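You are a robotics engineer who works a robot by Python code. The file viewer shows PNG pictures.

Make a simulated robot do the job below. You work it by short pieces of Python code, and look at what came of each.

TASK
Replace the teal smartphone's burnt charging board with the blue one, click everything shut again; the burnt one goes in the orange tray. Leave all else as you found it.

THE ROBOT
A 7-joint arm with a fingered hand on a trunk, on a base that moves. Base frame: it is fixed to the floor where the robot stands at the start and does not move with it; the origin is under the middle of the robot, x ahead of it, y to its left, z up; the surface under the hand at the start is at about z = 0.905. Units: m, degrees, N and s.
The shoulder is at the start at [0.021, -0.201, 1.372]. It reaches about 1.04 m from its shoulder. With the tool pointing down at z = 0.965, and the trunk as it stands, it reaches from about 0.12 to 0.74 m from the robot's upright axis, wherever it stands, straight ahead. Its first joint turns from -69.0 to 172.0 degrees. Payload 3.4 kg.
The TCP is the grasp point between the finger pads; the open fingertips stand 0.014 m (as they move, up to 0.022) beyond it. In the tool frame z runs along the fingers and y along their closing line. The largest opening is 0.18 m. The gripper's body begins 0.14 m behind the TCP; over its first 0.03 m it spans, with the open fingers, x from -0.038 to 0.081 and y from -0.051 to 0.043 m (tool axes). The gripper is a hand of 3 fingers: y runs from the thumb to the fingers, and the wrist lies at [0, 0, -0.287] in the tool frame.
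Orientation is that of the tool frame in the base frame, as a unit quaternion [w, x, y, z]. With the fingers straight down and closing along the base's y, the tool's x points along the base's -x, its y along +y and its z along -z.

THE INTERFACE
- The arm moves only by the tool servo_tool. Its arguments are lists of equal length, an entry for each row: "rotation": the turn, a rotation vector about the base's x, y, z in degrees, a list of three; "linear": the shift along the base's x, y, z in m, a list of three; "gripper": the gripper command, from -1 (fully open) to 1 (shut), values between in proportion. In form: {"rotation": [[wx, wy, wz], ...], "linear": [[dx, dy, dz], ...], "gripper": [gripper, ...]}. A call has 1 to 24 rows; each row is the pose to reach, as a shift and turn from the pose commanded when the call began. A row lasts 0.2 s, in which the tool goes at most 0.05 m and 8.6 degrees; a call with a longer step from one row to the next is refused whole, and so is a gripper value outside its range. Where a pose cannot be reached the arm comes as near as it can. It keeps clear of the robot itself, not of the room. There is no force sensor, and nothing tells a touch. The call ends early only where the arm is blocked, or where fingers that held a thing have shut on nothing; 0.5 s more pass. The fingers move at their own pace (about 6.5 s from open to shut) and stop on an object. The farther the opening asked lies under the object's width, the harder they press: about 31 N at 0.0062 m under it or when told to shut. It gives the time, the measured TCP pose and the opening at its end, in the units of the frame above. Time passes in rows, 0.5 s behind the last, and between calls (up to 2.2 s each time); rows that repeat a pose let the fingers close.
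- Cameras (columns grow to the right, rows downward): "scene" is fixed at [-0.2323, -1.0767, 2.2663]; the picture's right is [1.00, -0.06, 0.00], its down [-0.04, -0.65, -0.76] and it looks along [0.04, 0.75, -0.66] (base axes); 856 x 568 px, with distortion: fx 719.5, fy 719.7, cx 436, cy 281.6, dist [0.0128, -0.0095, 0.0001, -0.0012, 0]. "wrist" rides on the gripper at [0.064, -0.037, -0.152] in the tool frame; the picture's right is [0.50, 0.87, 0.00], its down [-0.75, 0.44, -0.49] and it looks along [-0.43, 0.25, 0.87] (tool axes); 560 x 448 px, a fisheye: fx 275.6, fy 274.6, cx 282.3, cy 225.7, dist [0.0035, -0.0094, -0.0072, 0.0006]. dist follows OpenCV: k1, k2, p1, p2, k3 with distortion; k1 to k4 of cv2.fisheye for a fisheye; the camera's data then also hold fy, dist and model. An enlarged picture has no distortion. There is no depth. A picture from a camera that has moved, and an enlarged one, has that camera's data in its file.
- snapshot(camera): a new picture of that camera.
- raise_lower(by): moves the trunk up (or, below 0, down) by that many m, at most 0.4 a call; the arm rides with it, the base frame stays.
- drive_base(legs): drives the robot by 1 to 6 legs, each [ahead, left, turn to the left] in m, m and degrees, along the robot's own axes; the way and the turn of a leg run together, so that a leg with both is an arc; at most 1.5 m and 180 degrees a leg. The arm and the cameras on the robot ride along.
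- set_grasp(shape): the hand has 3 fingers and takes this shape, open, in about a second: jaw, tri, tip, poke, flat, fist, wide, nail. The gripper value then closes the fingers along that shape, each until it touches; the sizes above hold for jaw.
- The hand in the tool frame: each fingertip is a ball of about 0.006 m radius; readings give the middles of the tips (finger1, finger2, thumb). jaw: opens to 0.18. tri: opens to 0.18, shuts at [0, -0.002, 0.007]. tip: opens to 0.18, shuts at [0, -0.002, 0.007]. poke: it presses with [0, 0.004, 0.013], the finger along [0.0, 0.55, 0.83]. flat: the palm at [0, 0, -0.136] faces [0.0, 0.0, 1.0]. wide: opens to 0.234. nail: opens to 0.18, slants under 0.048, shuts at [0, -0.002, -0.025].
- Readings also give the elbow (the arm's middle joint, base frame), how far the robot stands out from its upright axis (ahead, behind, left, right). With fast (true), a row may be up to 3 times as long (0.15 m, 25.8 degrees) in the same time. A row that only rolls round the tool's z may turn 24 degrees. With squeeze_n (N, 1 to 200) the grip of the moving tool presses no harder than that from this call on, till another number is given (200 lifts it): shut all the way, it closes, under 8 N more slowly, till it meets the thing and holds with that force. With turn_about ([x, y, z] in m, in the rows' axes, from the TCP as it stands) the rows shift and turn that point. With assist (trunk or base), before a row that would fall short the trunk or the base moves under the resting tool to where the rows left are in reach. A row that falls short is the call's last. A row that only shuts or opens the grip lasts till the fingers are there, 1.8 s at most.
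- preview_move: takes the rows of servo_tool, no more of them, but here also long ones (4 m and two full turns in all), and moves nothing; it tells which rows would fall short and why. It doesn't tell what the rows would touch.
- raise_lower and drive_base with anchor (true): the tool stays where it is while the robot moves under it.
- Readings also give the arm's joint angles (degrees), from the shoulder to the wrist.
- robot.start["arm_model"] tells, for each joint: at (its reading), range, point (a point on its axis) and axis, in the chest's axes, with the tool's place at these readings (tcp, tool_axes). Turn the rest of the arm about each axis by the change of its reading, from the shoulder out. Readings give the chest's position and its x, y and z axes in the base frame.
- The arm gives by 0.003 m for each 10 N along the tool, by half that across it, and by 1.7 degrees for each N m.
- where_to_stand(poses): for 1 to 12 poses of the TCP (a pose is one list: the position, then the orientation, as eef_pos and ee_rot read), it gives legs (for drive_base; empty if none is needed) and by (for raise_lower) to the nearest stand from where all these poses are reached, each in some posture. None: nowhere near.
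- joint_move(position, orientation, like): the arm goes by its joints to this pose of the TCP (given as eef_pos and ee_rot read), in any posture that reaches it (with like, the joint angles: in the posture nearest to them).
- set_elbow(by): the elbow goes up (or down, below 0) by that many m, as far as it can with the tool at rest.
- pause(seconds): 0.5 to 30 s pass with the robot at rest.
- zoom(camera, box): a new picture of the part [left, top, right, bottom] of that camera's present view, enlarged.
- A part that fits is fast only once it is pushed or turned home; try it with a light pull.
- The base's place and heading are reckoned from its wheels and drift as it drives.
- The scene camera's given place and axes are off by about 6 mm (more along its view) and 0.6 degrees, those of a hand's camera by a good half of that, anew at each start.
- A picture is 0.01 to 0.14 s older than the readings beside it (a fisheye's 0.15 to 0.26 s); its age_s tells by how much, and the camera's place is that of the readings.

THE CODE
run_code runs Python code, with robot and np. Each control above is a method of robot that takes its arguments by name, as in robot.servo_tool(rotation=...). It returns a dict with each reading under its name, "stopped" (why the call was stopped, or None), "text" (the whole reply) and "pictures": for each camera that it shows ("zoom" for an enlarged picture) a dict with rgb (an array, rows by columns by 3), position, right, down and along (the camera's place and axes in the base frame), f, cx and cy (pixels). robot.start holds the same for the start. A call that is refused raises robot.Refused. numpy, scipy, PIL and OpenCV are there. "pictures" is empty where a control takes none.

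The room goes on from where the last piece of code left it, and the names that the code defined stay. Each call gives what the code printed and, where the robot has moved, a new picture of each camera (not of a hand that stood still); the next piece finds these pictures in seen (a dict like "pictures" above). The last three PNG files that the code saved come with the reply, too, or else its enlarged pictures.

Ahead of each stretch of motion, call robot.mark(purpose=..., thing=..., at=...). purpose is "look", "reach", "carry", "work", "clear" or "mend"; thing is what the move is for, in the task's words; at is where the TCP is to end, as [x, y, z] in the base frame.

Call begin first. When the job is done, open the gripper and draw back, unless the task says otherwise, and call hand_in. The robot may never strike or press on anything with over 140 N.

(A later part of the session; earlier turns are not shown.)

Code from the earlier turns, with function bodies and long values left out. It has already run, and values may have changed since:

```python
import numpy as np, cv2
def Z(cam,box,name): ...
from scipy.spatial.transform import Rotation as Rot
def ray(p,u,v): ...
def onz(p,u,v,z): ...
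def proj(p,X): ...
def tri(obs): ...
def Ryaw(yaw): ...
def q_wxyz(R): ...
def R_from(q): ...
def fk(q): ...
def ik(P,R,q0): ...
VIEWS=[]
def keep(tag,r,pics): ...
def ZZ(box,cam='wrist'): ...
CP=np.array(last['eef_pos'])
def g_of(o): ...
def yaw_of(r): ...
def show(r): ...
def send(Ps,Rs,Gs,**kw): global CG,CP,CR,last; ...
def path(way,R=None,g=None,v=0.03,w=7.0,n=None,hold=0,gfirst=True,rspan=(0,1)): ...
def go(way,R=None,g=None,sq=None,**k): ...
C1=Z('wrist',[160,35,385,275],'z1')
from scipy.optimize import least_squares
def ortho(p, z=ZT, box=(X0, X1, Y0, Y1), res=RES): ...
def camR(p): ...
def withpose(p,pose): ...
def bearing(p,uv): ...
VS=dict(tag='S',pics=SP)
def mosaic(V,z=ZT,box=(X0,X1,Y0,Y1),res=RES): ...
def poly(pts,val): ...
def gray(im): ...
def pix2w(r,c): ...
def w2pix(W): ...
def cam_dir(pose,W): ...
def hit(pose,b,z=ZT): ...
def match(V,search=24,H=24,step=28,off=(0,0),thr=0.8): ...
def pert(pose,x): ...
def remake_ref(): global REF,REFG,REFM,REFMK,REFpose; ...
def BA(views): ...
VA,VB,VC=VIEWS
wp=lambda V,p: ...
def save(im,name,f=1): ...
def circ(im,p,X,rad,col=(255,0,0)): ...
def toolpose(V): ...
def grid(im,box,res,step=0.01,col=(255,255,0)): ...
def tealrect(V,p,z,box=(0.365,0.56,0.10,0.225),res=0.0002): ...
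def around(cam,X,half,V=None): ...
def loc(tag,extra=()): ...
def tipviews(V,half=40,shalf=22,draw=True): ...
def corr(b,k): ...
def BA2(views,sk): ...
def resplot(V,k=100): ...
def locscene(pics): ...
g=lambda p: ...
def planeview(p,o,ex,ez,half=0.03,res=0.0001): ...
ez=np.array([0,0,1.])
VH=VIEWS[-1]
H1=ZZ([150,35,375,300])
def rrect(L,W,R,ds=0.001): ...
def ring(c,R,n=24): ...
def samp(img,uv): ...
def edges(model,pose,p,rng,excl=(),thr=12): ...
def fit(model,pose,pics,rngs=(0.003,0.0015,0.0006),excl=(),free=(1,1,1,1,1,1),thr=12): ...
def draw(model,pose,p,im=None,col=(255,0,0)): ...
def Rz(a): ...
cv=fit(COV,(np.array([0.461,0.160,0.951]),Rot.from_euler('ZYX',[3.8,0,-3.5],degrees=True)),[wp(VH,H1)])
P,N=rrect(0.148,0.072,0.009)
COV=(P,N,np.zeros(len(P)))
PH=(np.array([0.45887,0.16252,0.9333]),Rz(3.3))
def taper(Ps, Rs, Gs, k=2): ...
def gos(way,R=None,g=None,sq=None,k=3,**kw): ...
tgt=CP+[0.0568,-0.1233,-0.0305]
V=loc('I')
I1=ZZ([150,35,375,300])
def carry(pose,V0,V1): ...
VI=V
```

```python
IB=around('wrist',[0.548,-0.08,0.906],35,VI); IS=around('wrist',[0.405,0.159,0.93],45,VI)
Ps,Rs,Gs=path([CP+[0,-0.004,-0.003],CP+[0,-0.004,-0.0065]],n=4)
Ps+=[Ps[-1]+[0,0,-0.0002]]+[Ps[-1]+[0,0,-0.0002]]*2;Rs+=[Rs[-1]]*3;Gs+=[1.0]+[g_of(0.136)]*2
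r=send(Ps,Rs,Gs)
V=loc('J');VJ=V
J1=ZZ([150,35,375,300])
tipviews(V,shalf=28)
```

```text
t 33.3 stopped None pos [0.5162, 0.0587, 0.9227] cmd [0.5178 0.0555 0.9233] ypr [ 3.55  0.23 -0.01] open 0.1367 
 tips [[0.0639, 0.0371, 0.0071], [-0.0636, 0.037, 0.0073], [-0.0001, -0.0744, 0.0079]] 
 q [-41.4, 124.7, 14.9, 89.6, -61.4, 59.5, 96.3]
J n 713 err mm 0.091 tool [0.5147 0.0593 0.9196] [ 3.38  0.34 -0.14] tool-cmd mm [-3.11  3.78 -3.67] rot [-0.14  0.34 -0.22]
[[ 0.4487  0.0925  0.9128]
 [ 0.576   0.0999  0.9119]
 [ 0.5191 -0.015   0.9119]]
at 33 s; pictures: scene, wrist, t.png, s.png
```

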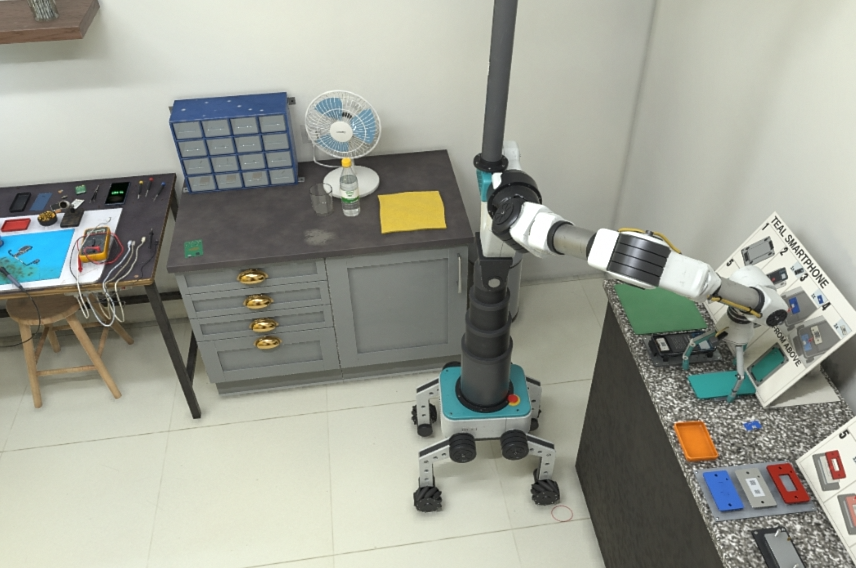

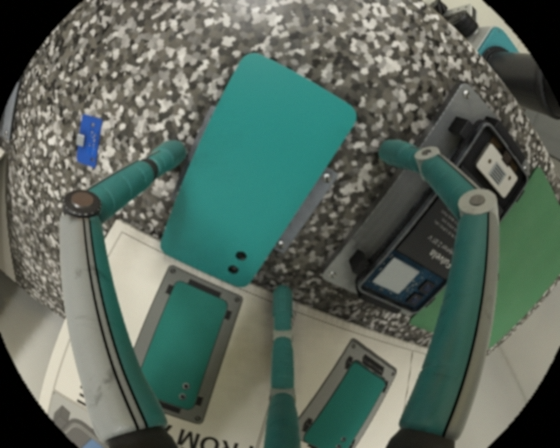

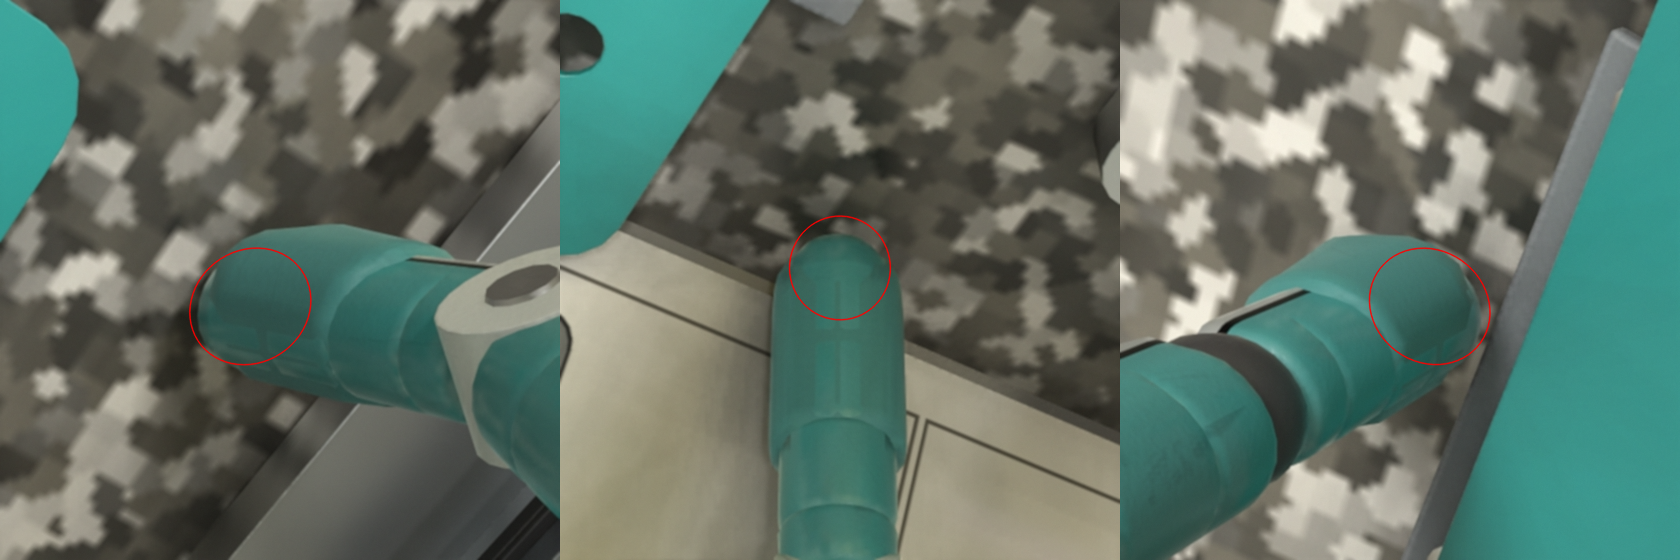

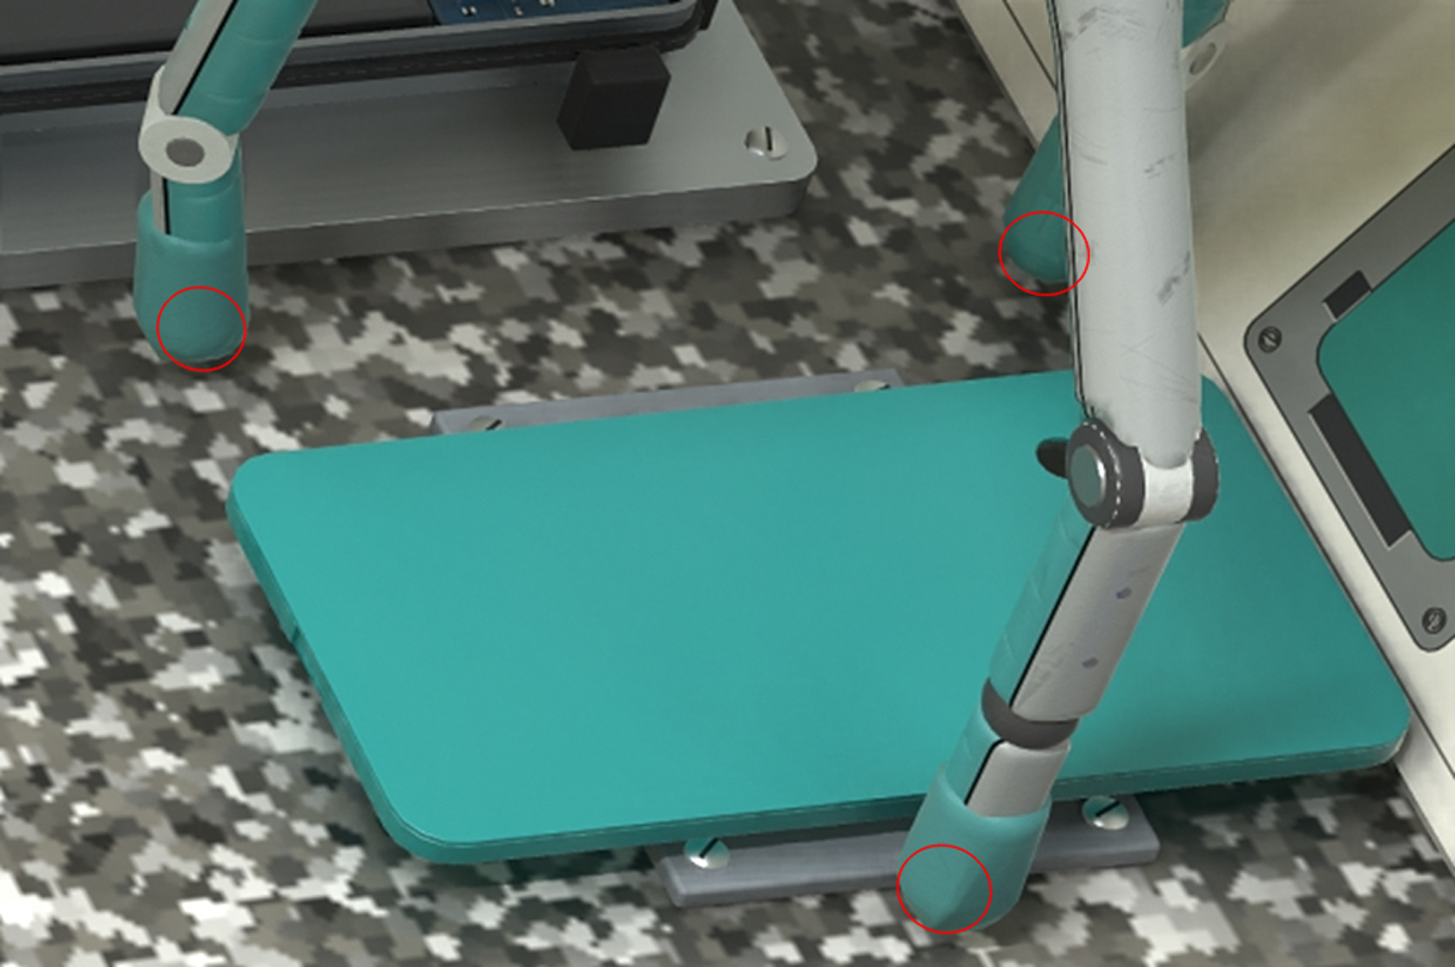

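```python
CVP=fit(COV,(np.array([0.5164,0.033,0.919]),Rz(4)),[wp(VJ,J1)],rngs=(0.004,0.003,0.0015,0.0006))
JS=around('scene',[0.405,0.159,0.93],11)
JW=around('wrist',[0.405,0.159,0.93],38,VJ)
save(JS['rgb'],'s',2)
save(np.hstack([JW['rgb'],IS['rgb'],IB['rgb']]),'t')
def lortho(p,pose,z,box,res=0.00008,step=0.005,gain=1.0):
    # ortho in an object's frame (z absolute), up=+u, left=+v
    R=pose[1].inv();q=dict(p);o=np.array([pose[0][0],pose[0][1],0])
    q['position']=R.apply(p['position']-o)
    for k in('right','down','along'):q[k]=R.apply(p[k])
    im=ortho(q,z,box,res)[0]
    if gain!=1: im=(255*(im/255.)**(1/gain)).astype(np.uint8)
    return grid(im,box,res,step)
bx=(-0.08,-0.03,-0.038,0.038)
save(np.vstack([np.hstack([lortho(p,PH,z,bx,gain=1.4) for p in (wp(VS,JS),wp(VI,IS))]) for z in (0.931,)]),'o')
```

```text
fit [516.23  30.13 920.18] [ 3.9  -0.1  11.98] n 340 med px 0.25
at 33 s; pictures: s.png, t.png, o.png
```

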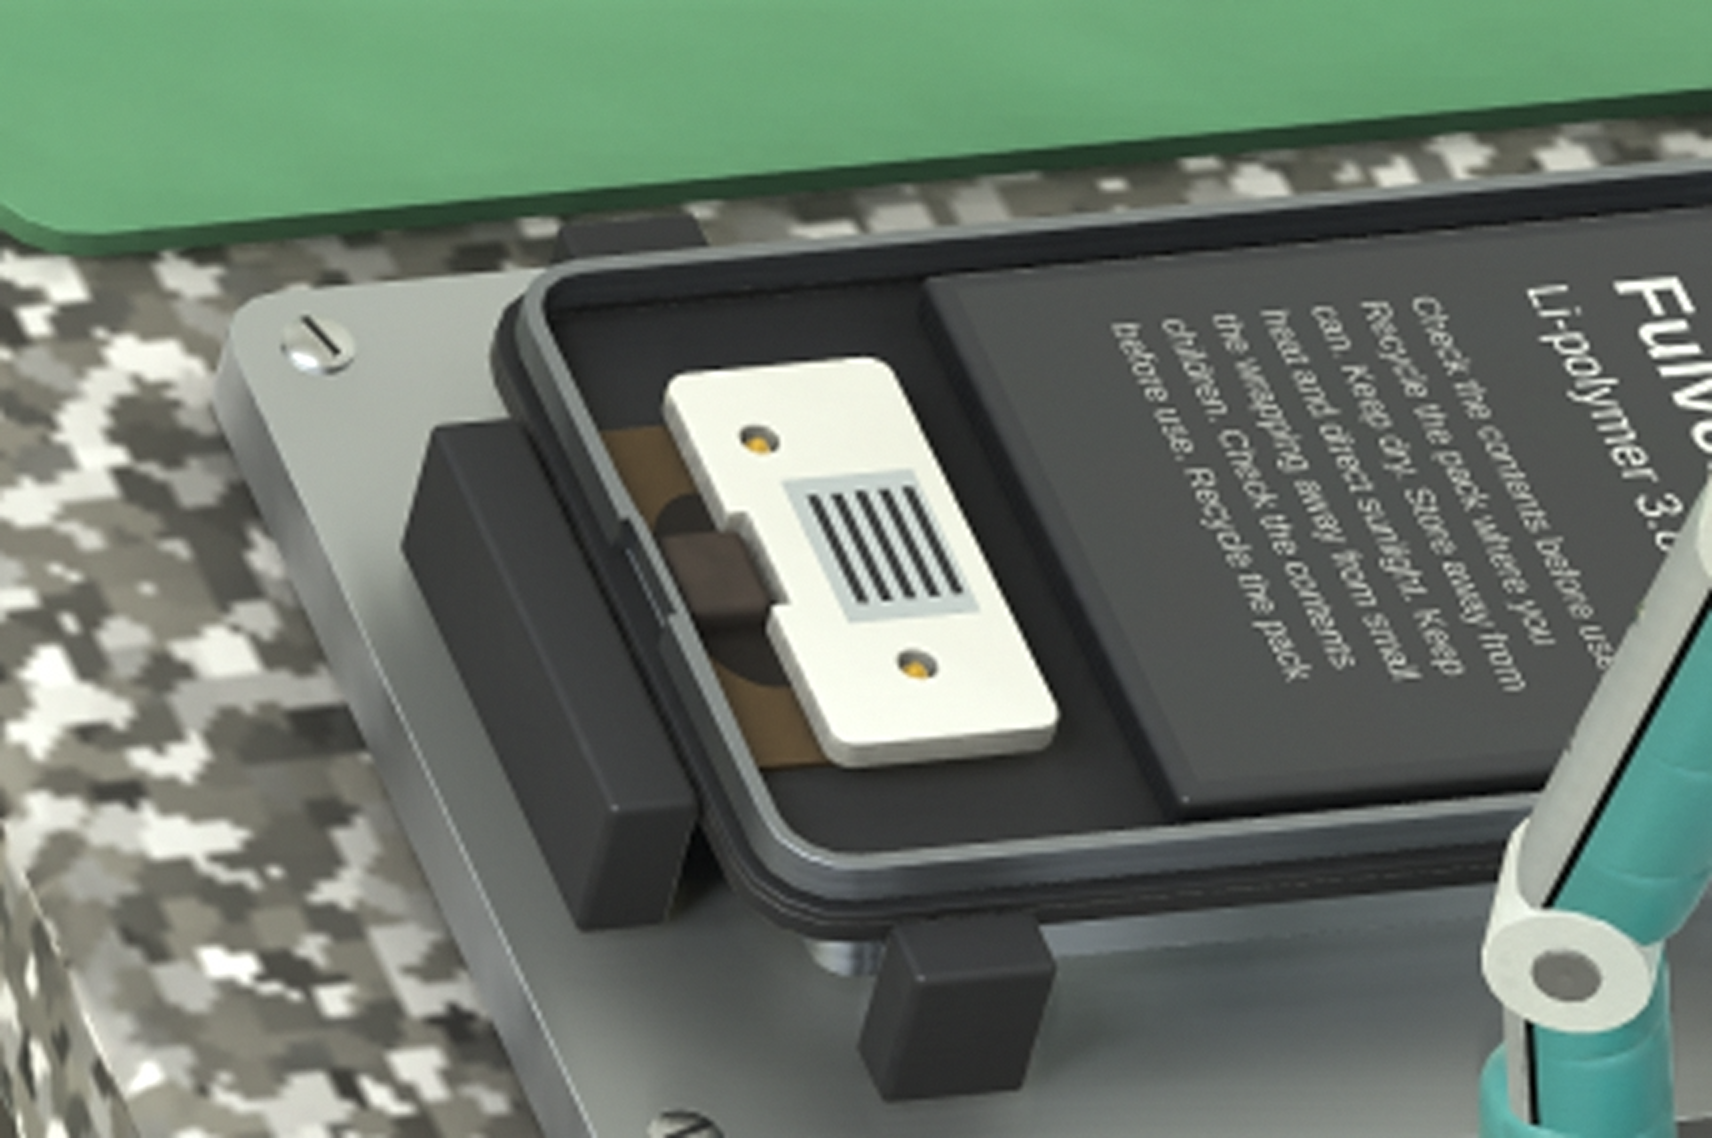

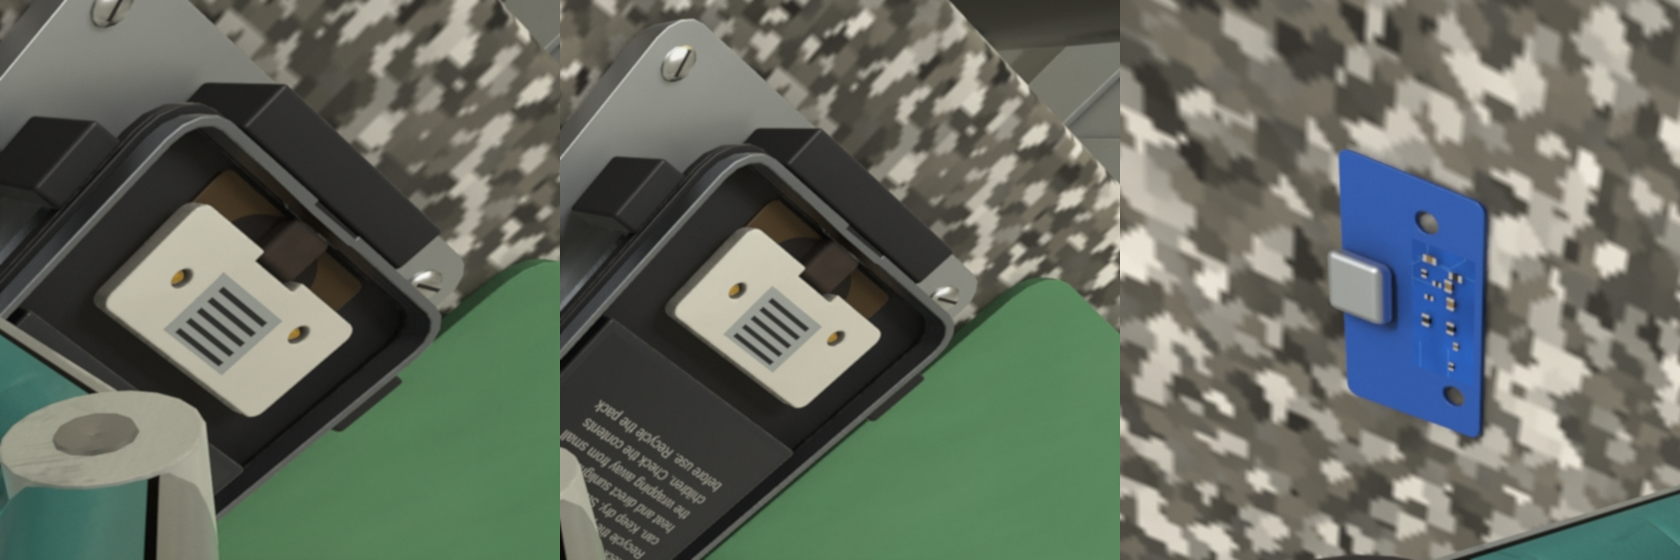

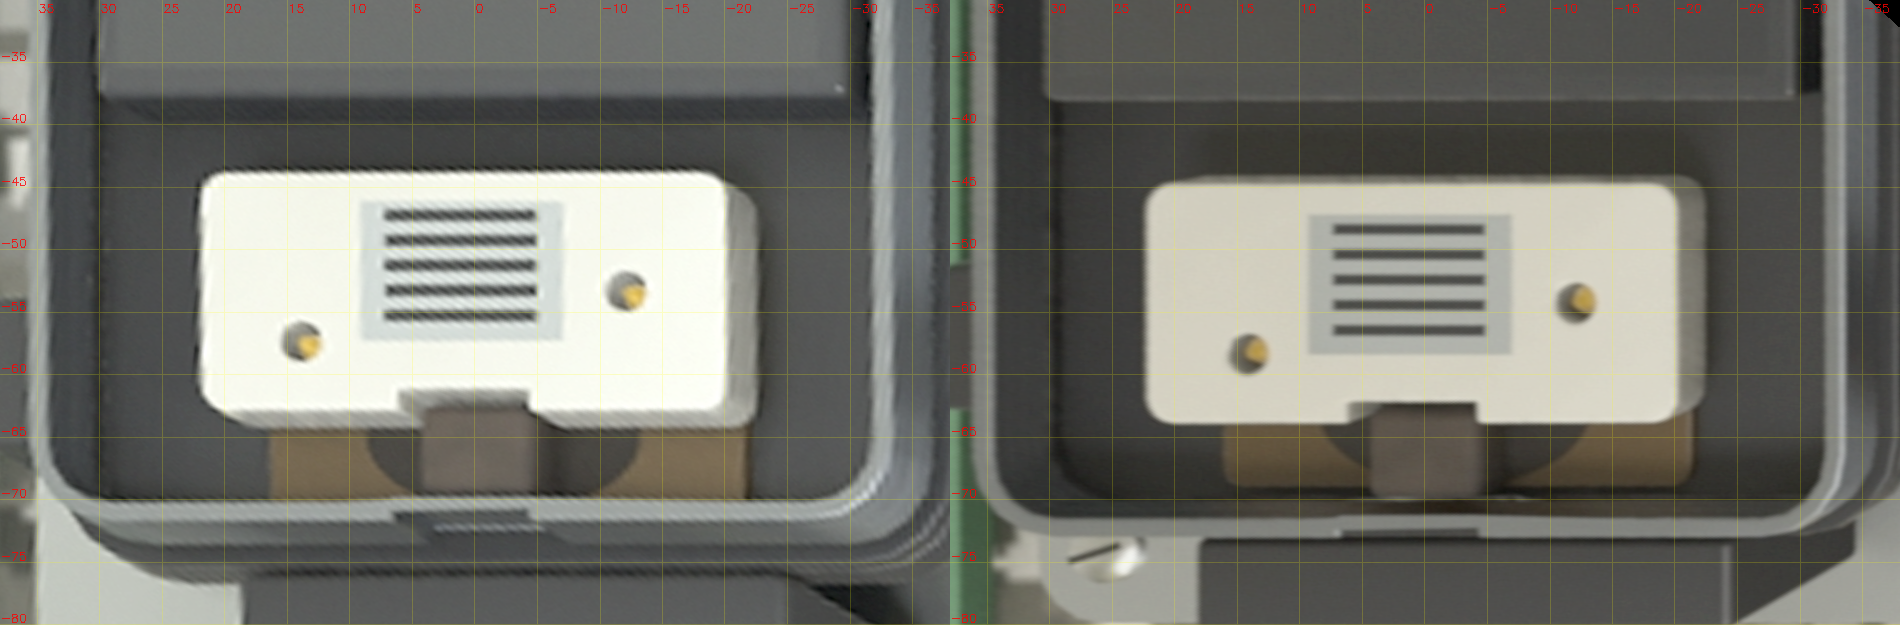

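```python
def PW(u,v,z): 
    w=PH[0]+PH[1].apply([u,v,0]); return np.array([w[0],w[1],z])
OFF=np.array([0.0031,-0.0035,0.0035])
robot.mark(purpose='clear',thing="the teal smartphone's back cover",at=[0.495,0.062,0.972])
r=go([CP+[0,-0.001,0.03],[0.497,0.060,0.972]],v=0.02)
tgt=PW(-0.070,0,0.952)+OFF
robot.mark(purpose='reach',thing="the speaker over the burnt charging board",at=list(map(float,tgt)))
last=robot.set_grasp(shape='nail');show(last);CG=-1.0
r=gos([tgt+[0.005,-0.005,0.017],tgt],Ryaw(33.5),g_of(0.056),n=20)
V=loc('K');VK=V;tipviews(V,shalf=24)
```

```text
t 34.8 stopped None pos [0.4953, 0.0623, 0.9719] cmd [0.497 0.06  0.972] ypr [3.55 0.23 0.11] open 0.1368 
 tips [[0.0639, 0.0371, 0.0071], [-0.0636, 0.037, 0.0073], [-0.0001, -0.0744, 0.0079]] 
 q [-31.8, 123.1, 12.3, 94.0, -62.3, 64.7, 98.0]
t 35.7 stopped None pos [0.4952, 0.0622, 0.9719] cmd [0.497 0.06  0.972] ypr [ 3.55  0.23 -0.01] open 0.18 
 tips [[0.0841, 0.0479, 0.0074], [-0.0834, 0.048, 0.0068], [0.0003, -0.0954, 0.008]] 
 q [-31.9, 123.2, 12.3, 93.9, -62.2, 64.7, 97.9]
t 40.6 stopped None pos [0.3922, 0.157, 0.9551] cmd [0.3921 0.155  0.9555] ypr [33.35  0.18  0.19] open 0.0558 
 tips [[0.0296, 0.0172, -0.0147], [-0.0291, 0.0173, -0.014], [0.0007, -0.0338, -0.0139]] 
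 q [-23.4, 119.1, 10.6, 118.9, -73.8, 63.0, 91.1]
K n 630 err mm 0.069 tool [0.3891 0.1586 0.9526] [33.29  0.14 -0.09] tool-cmd mm [-3.    3.58 -2.9 ] rot [-0.09  0.14 -0.21]
[[0.3549 0.1567 0.9674]
 [0.4039 0.189  0.9665]
 [0.4071 0.13   0.9665]]
at 41 s; pictures: scene, wrist, t.png, s.png
```

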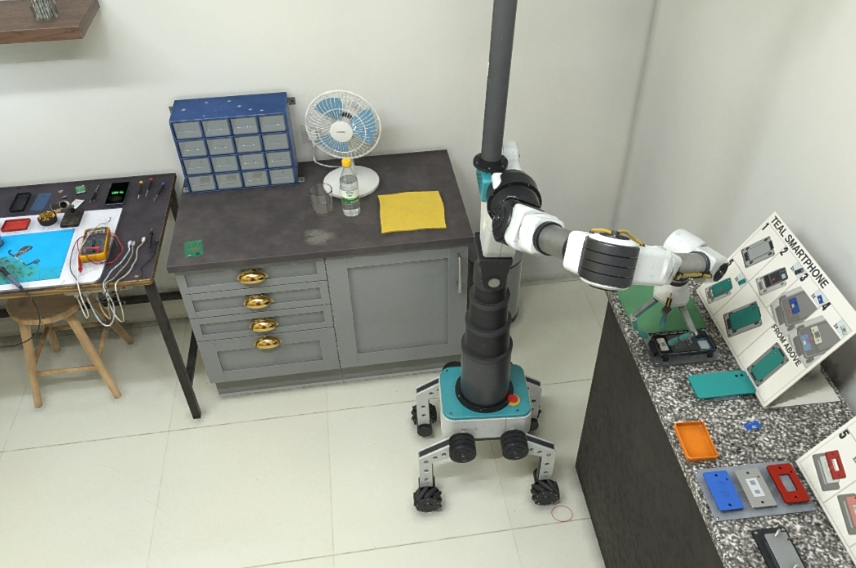

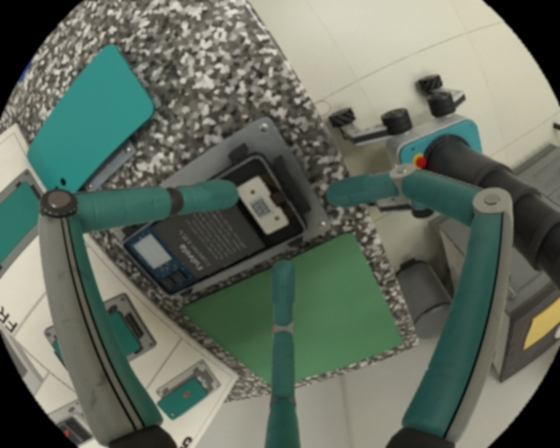

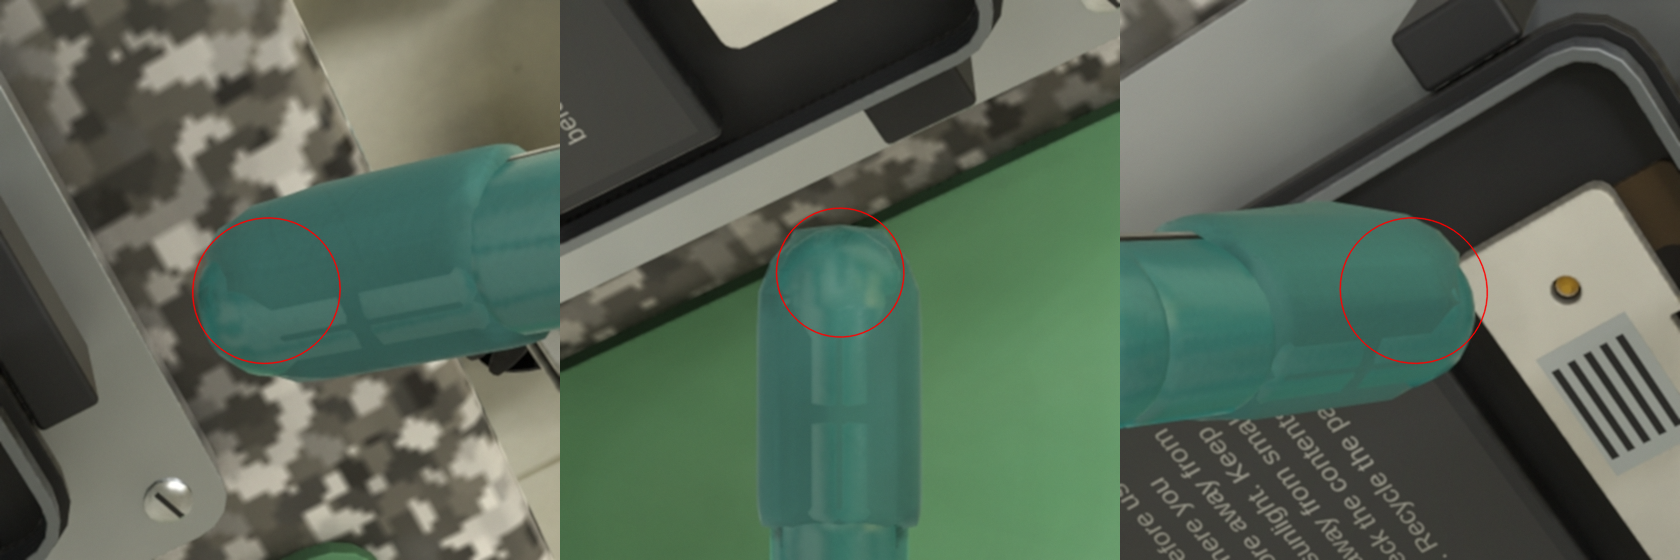

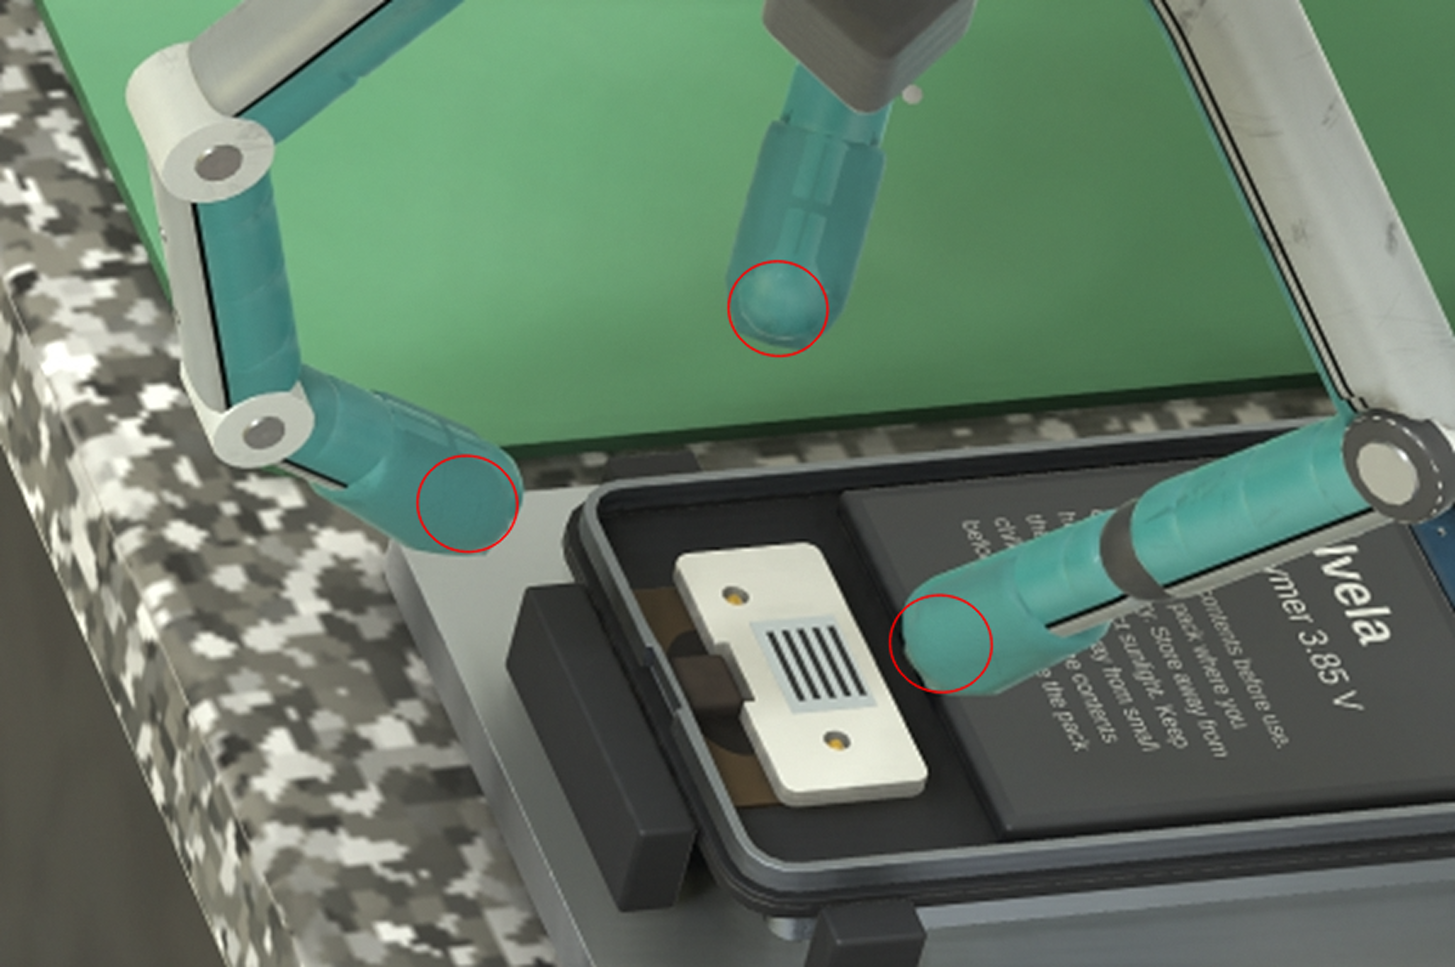

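```python
def enh(im,gain=1.0):
    lab=cv2.cvtColor(im,cv2.COLOR_RGB2LAB);lab[...,0]=cv2.createCLAHE(3.0,(4,4)).apply(lab[...,0]);return cv2.cvtColor(lab,cv2.COLOR_LAB2RGB)
tp=VK['tool'];Wt=[tp[0]+tp[1].apply(t) for t in VK['tips']]
KS=[around('scene',w,10) for w in Wt];KW=[around('wrist',w,25,VK) for w in Wt]
def crop(p,X,half_m,out=560):
    u,v=proj(p,X)[0];h=half_m*p['f']/((X-p['position'])@p['along']);s=out/(2*h)
    M=np.array([[s,0,out/2-s*u],[0,s,out/2-s*v]]);q=dict(p)
    q['rgb']=cv2.warpAffine(p['rgb'],M,(out,out),flags=cv2.INTER_CUBIC);q['f']=p['f']*s;q['cx']=s*p['cx']+M[0,2];q['cy']=s*p['cy']+M[1,2];return q
cs=[crop(wp(VS,p),w,0.014) for p,w in zip(KS,Wt)];cw=[crop(wp(VK,p),w,0.014) for p,w in zip(KW,Wt)]
save(np.vstack([np.hstack([enh(c['rgb']) for c in cs]),np.hstack([enh(c['rgb']) for c in cw])]),'t')
KP=around('wrist',PW(-0.055,0,0.93),55,VK)
bx=(-0.085,-0.03,-0.04,0.04)
save(np.hstack([lortho(wp(VK,KP),PH,0.9322,bx,gain=1.4),lortho(wp(VS,JS),PH,0.9322,bx,gain=1.2)]),'o')
ex=-tp[1].apply([0.866,0.5,0])
save(np.hstack([planeview(wp(VS,VK['sc']),Wt[0],ex,ez,half=0.04),planeview(wp(VK,ZZ([310,140,440,240])),Wt[0],ex,ez,half=0.04)]),'s')
```

```text
at 41 s; pictures: t.png, o.png, s.png
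```

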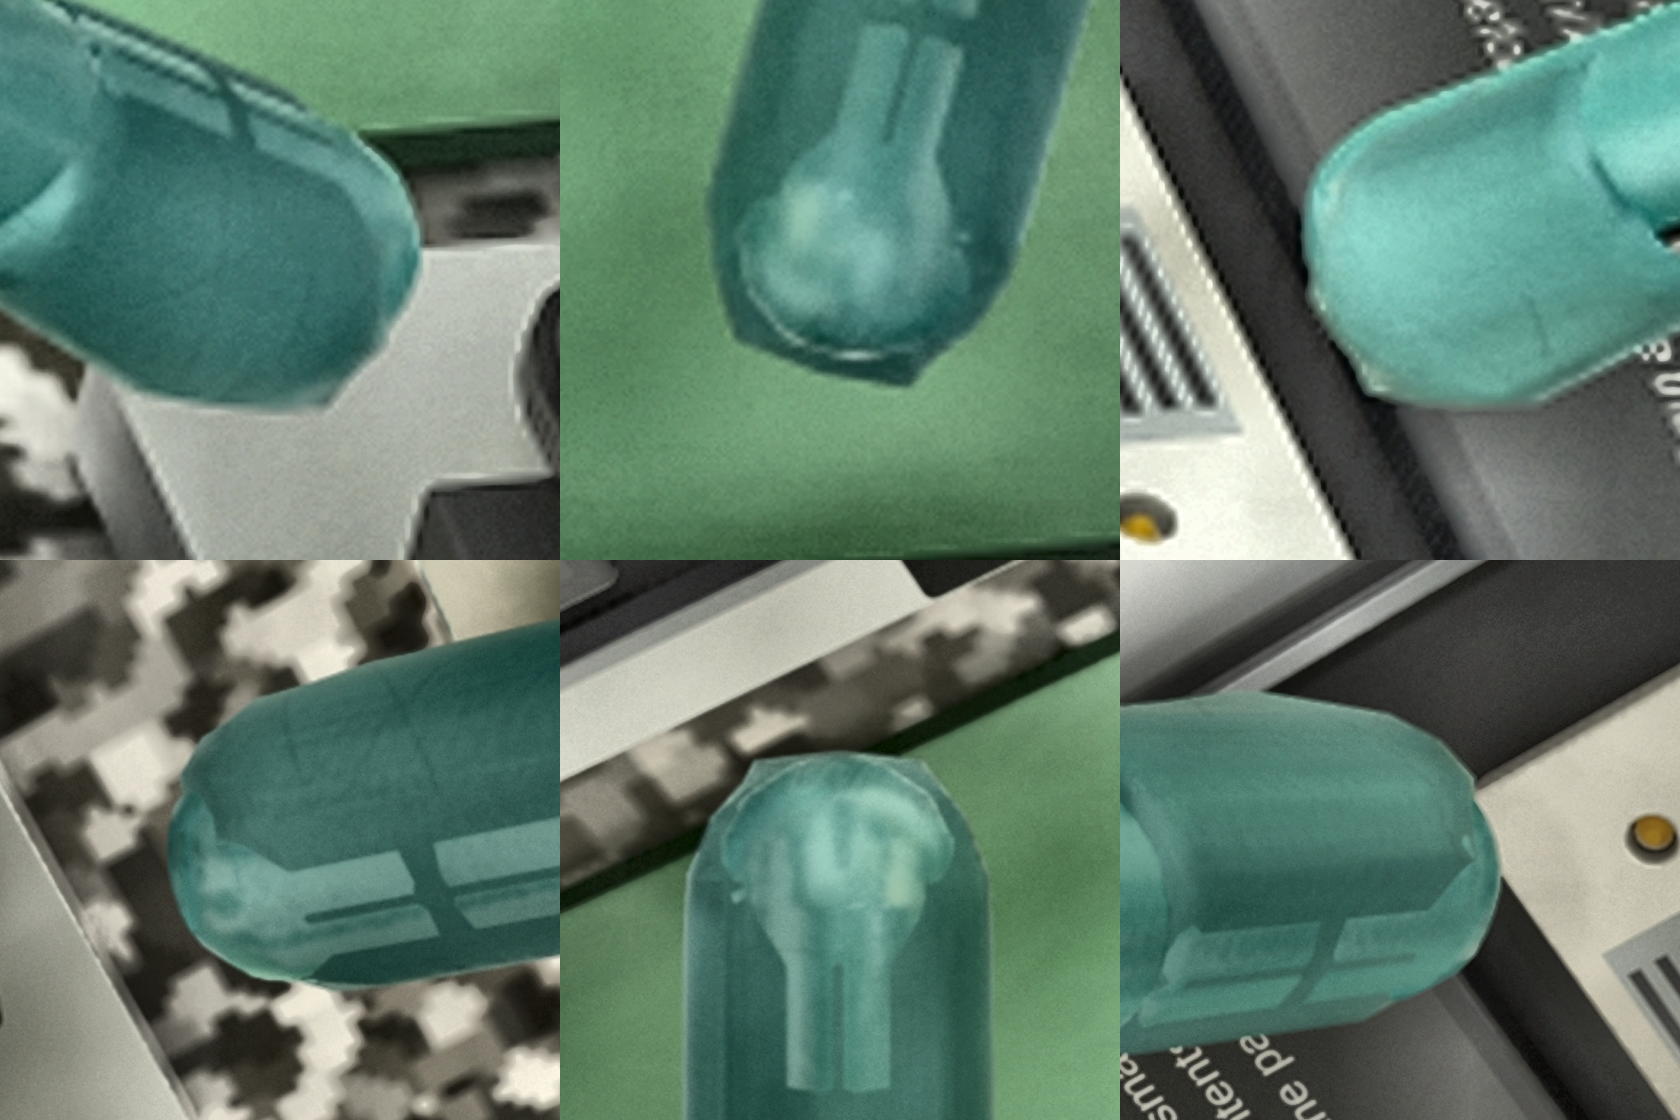

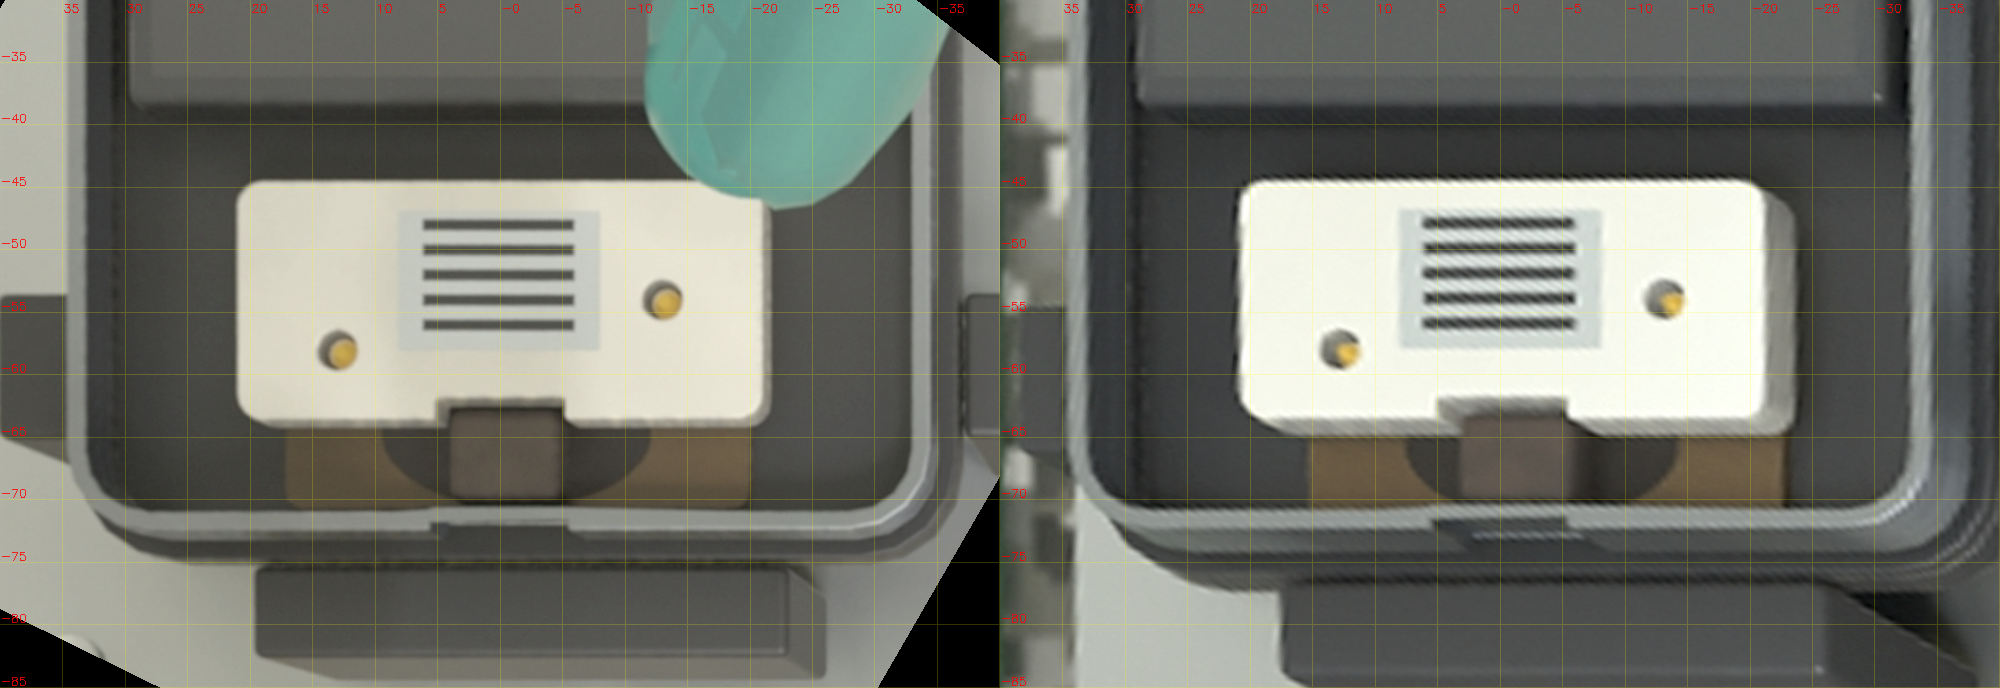

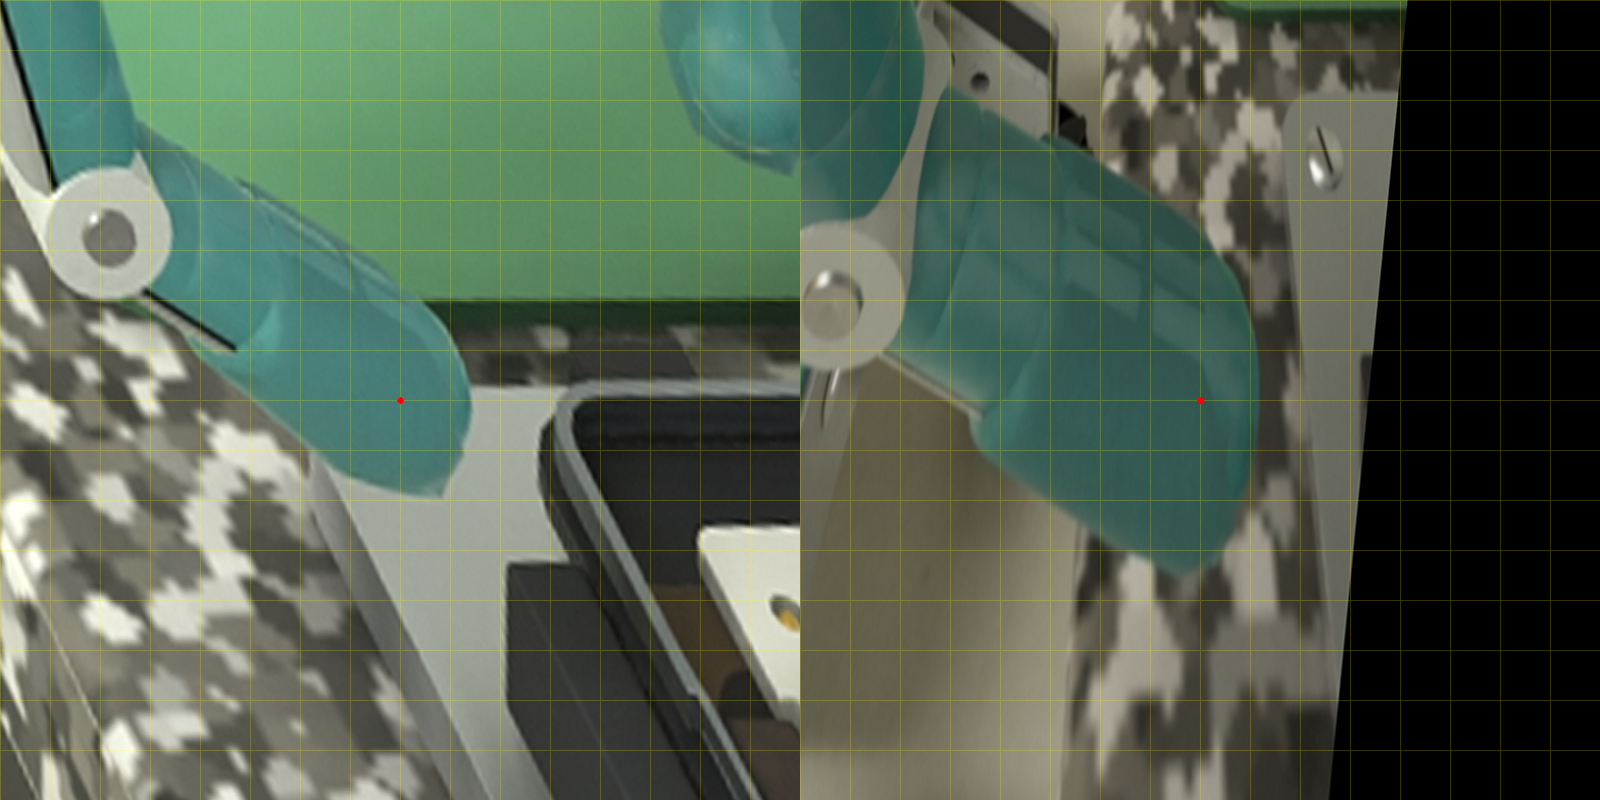

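```python
def fl(V,i,X):
    t=V['tips'][i];tp=V['tool'];x=tp[1].inv().apply(X-tp[0]);e=[np.array([.866,.5,0]),np.array([-.866,.5,0]),np.array([0,-1.,0])][i]
    return 'r %.1f lat %.1f z %.1f | rel. ball: in %.1f down %.1f'%(x@e*1e3,np.cross(e,x)[2]*1e3,x[2]*1e3,(t-x)@e*1e3,(x-t)[2]*1e3)
for i,a,b in [(1,(172,340),(361,202)),(1,(351,387),(192,201)),(0,(327,408),(181,219)),(2,(248,396),(354,218))]:
    X,e=tri([(cs[i],*a),(cw[i],*b)]);print(i,X,np.round(np.array(e)*1e3,2),fl(VK,i,X))
k1=Z('wrist',[380,150,520,230],'z1')
k2=Z('scene',[680,355,790,440],'z2')
print(fit(COV,CVP,[wp(VK,ZZ([20,35,165,200]))]))
```

```text
1 [0.3996 0.1897 0.9619] [0.03 0.03] r 32.5 lat -4.6 z -9.4 | rel. ball: in 1.4 down 4.6
1 [0.4072 0.1853 0.9625] [0.09 0.09] r 32.0 lat 4.1 z -9.9 | rel. ball: in 1.8 down 4.1
0 [0.3582 0.1547 0.96  ] [0.08 0.08] r 31.1 lat -2.1 z -7.3 | rel. ball: in 3.2 down 7.4
2 [0.4066 0.1312 0.9567] [1.22 1.22] r 32.4 lat 0.4 z -4.1 | rel. ball: in 1.4 down 9.8
fit [516.54  28.05 918.62] [ 5.8  -2.69 11.9 ] n 77 med px 0.29
(array([0.5165, 0.0281, 0.9186]), Rotation.from_matrix(array([[ 0.9938, -0.1086, -0.0248],
                            [ 0.101 ,  0.9725, -0.2098],
                            [ 0.0469,  0.206 ,  0.9774]])))
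at 41 s; pictures: z1.png, z2.png
```

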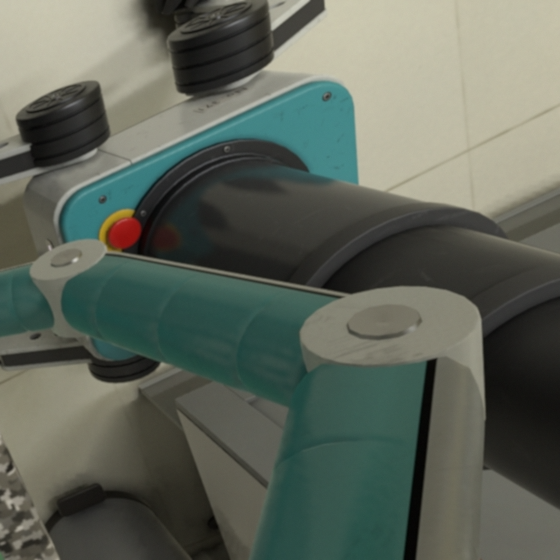

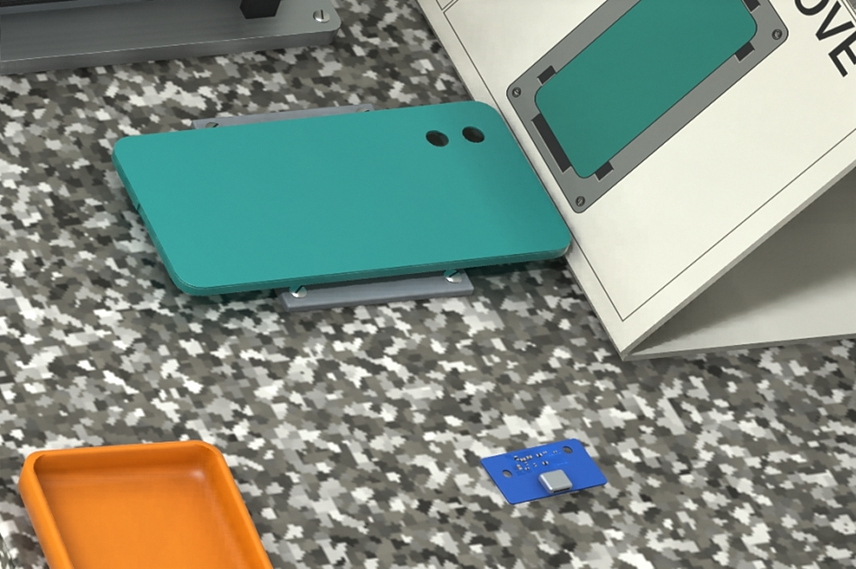

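```python
def toP(X):
    X=np.atleast_2d(X);o=PH[1].inv().apply(X-PH[0]);o[:,2]=X[:,2];return (o*1000).round(2)
tgt=PW(-0.071,0,0.9260)+OFF*[1,1,0]+[0,0,0.003]
robot.mark(purpose='reach',thing="the speaker over the burnt charging board",at=list(map(float,tgt)))
r=gos([tgt],None,g_of(0.048),n=6)
V=loc('L');VL=V;tipviews(V,shalf=18)
def tipsP(V): return toP([V['tool'][0]+V['tool'][1].apply(t) for t in V['tips']])
print(tipsP(V))
```

```text
t 42.5 stopped None pos [0.3902, 0.1565, 0.9288] cmd [0.3911 0.1549 0.929 ] ypr [33.35  0.18  0.19] open 0.048 
 tips [[0.0253, 0.0148, -0.0247], [-0.0267, 0.0152, -0.024], [0.0001, -0.03, -0.0253]] 
 q [-27.5, 118.9, 11.1, 118.8, -76.6, 60.2, 92.4]
L n 529 err mm 0.044 tool [0.3878 0.1579 0.9256] [33.25  0.2  -0.1 ] tool-cmd mm [-3.27  3.01 -3.4 ] rot [-0.1   0.2  -0.25]
[[0.3586 0.1565 0.9504]
 [0.4019 0.1853 0.9495]
 [0.4043 0.1328 0.9509]]
[[-100.42   -0.24  950.4 ]
 [ -55.57   26.06  949.5 ]
 [ -56.22  -26.48  950.89]]
at 43 s; pictures: scene, wrist, t.png, s.png
```

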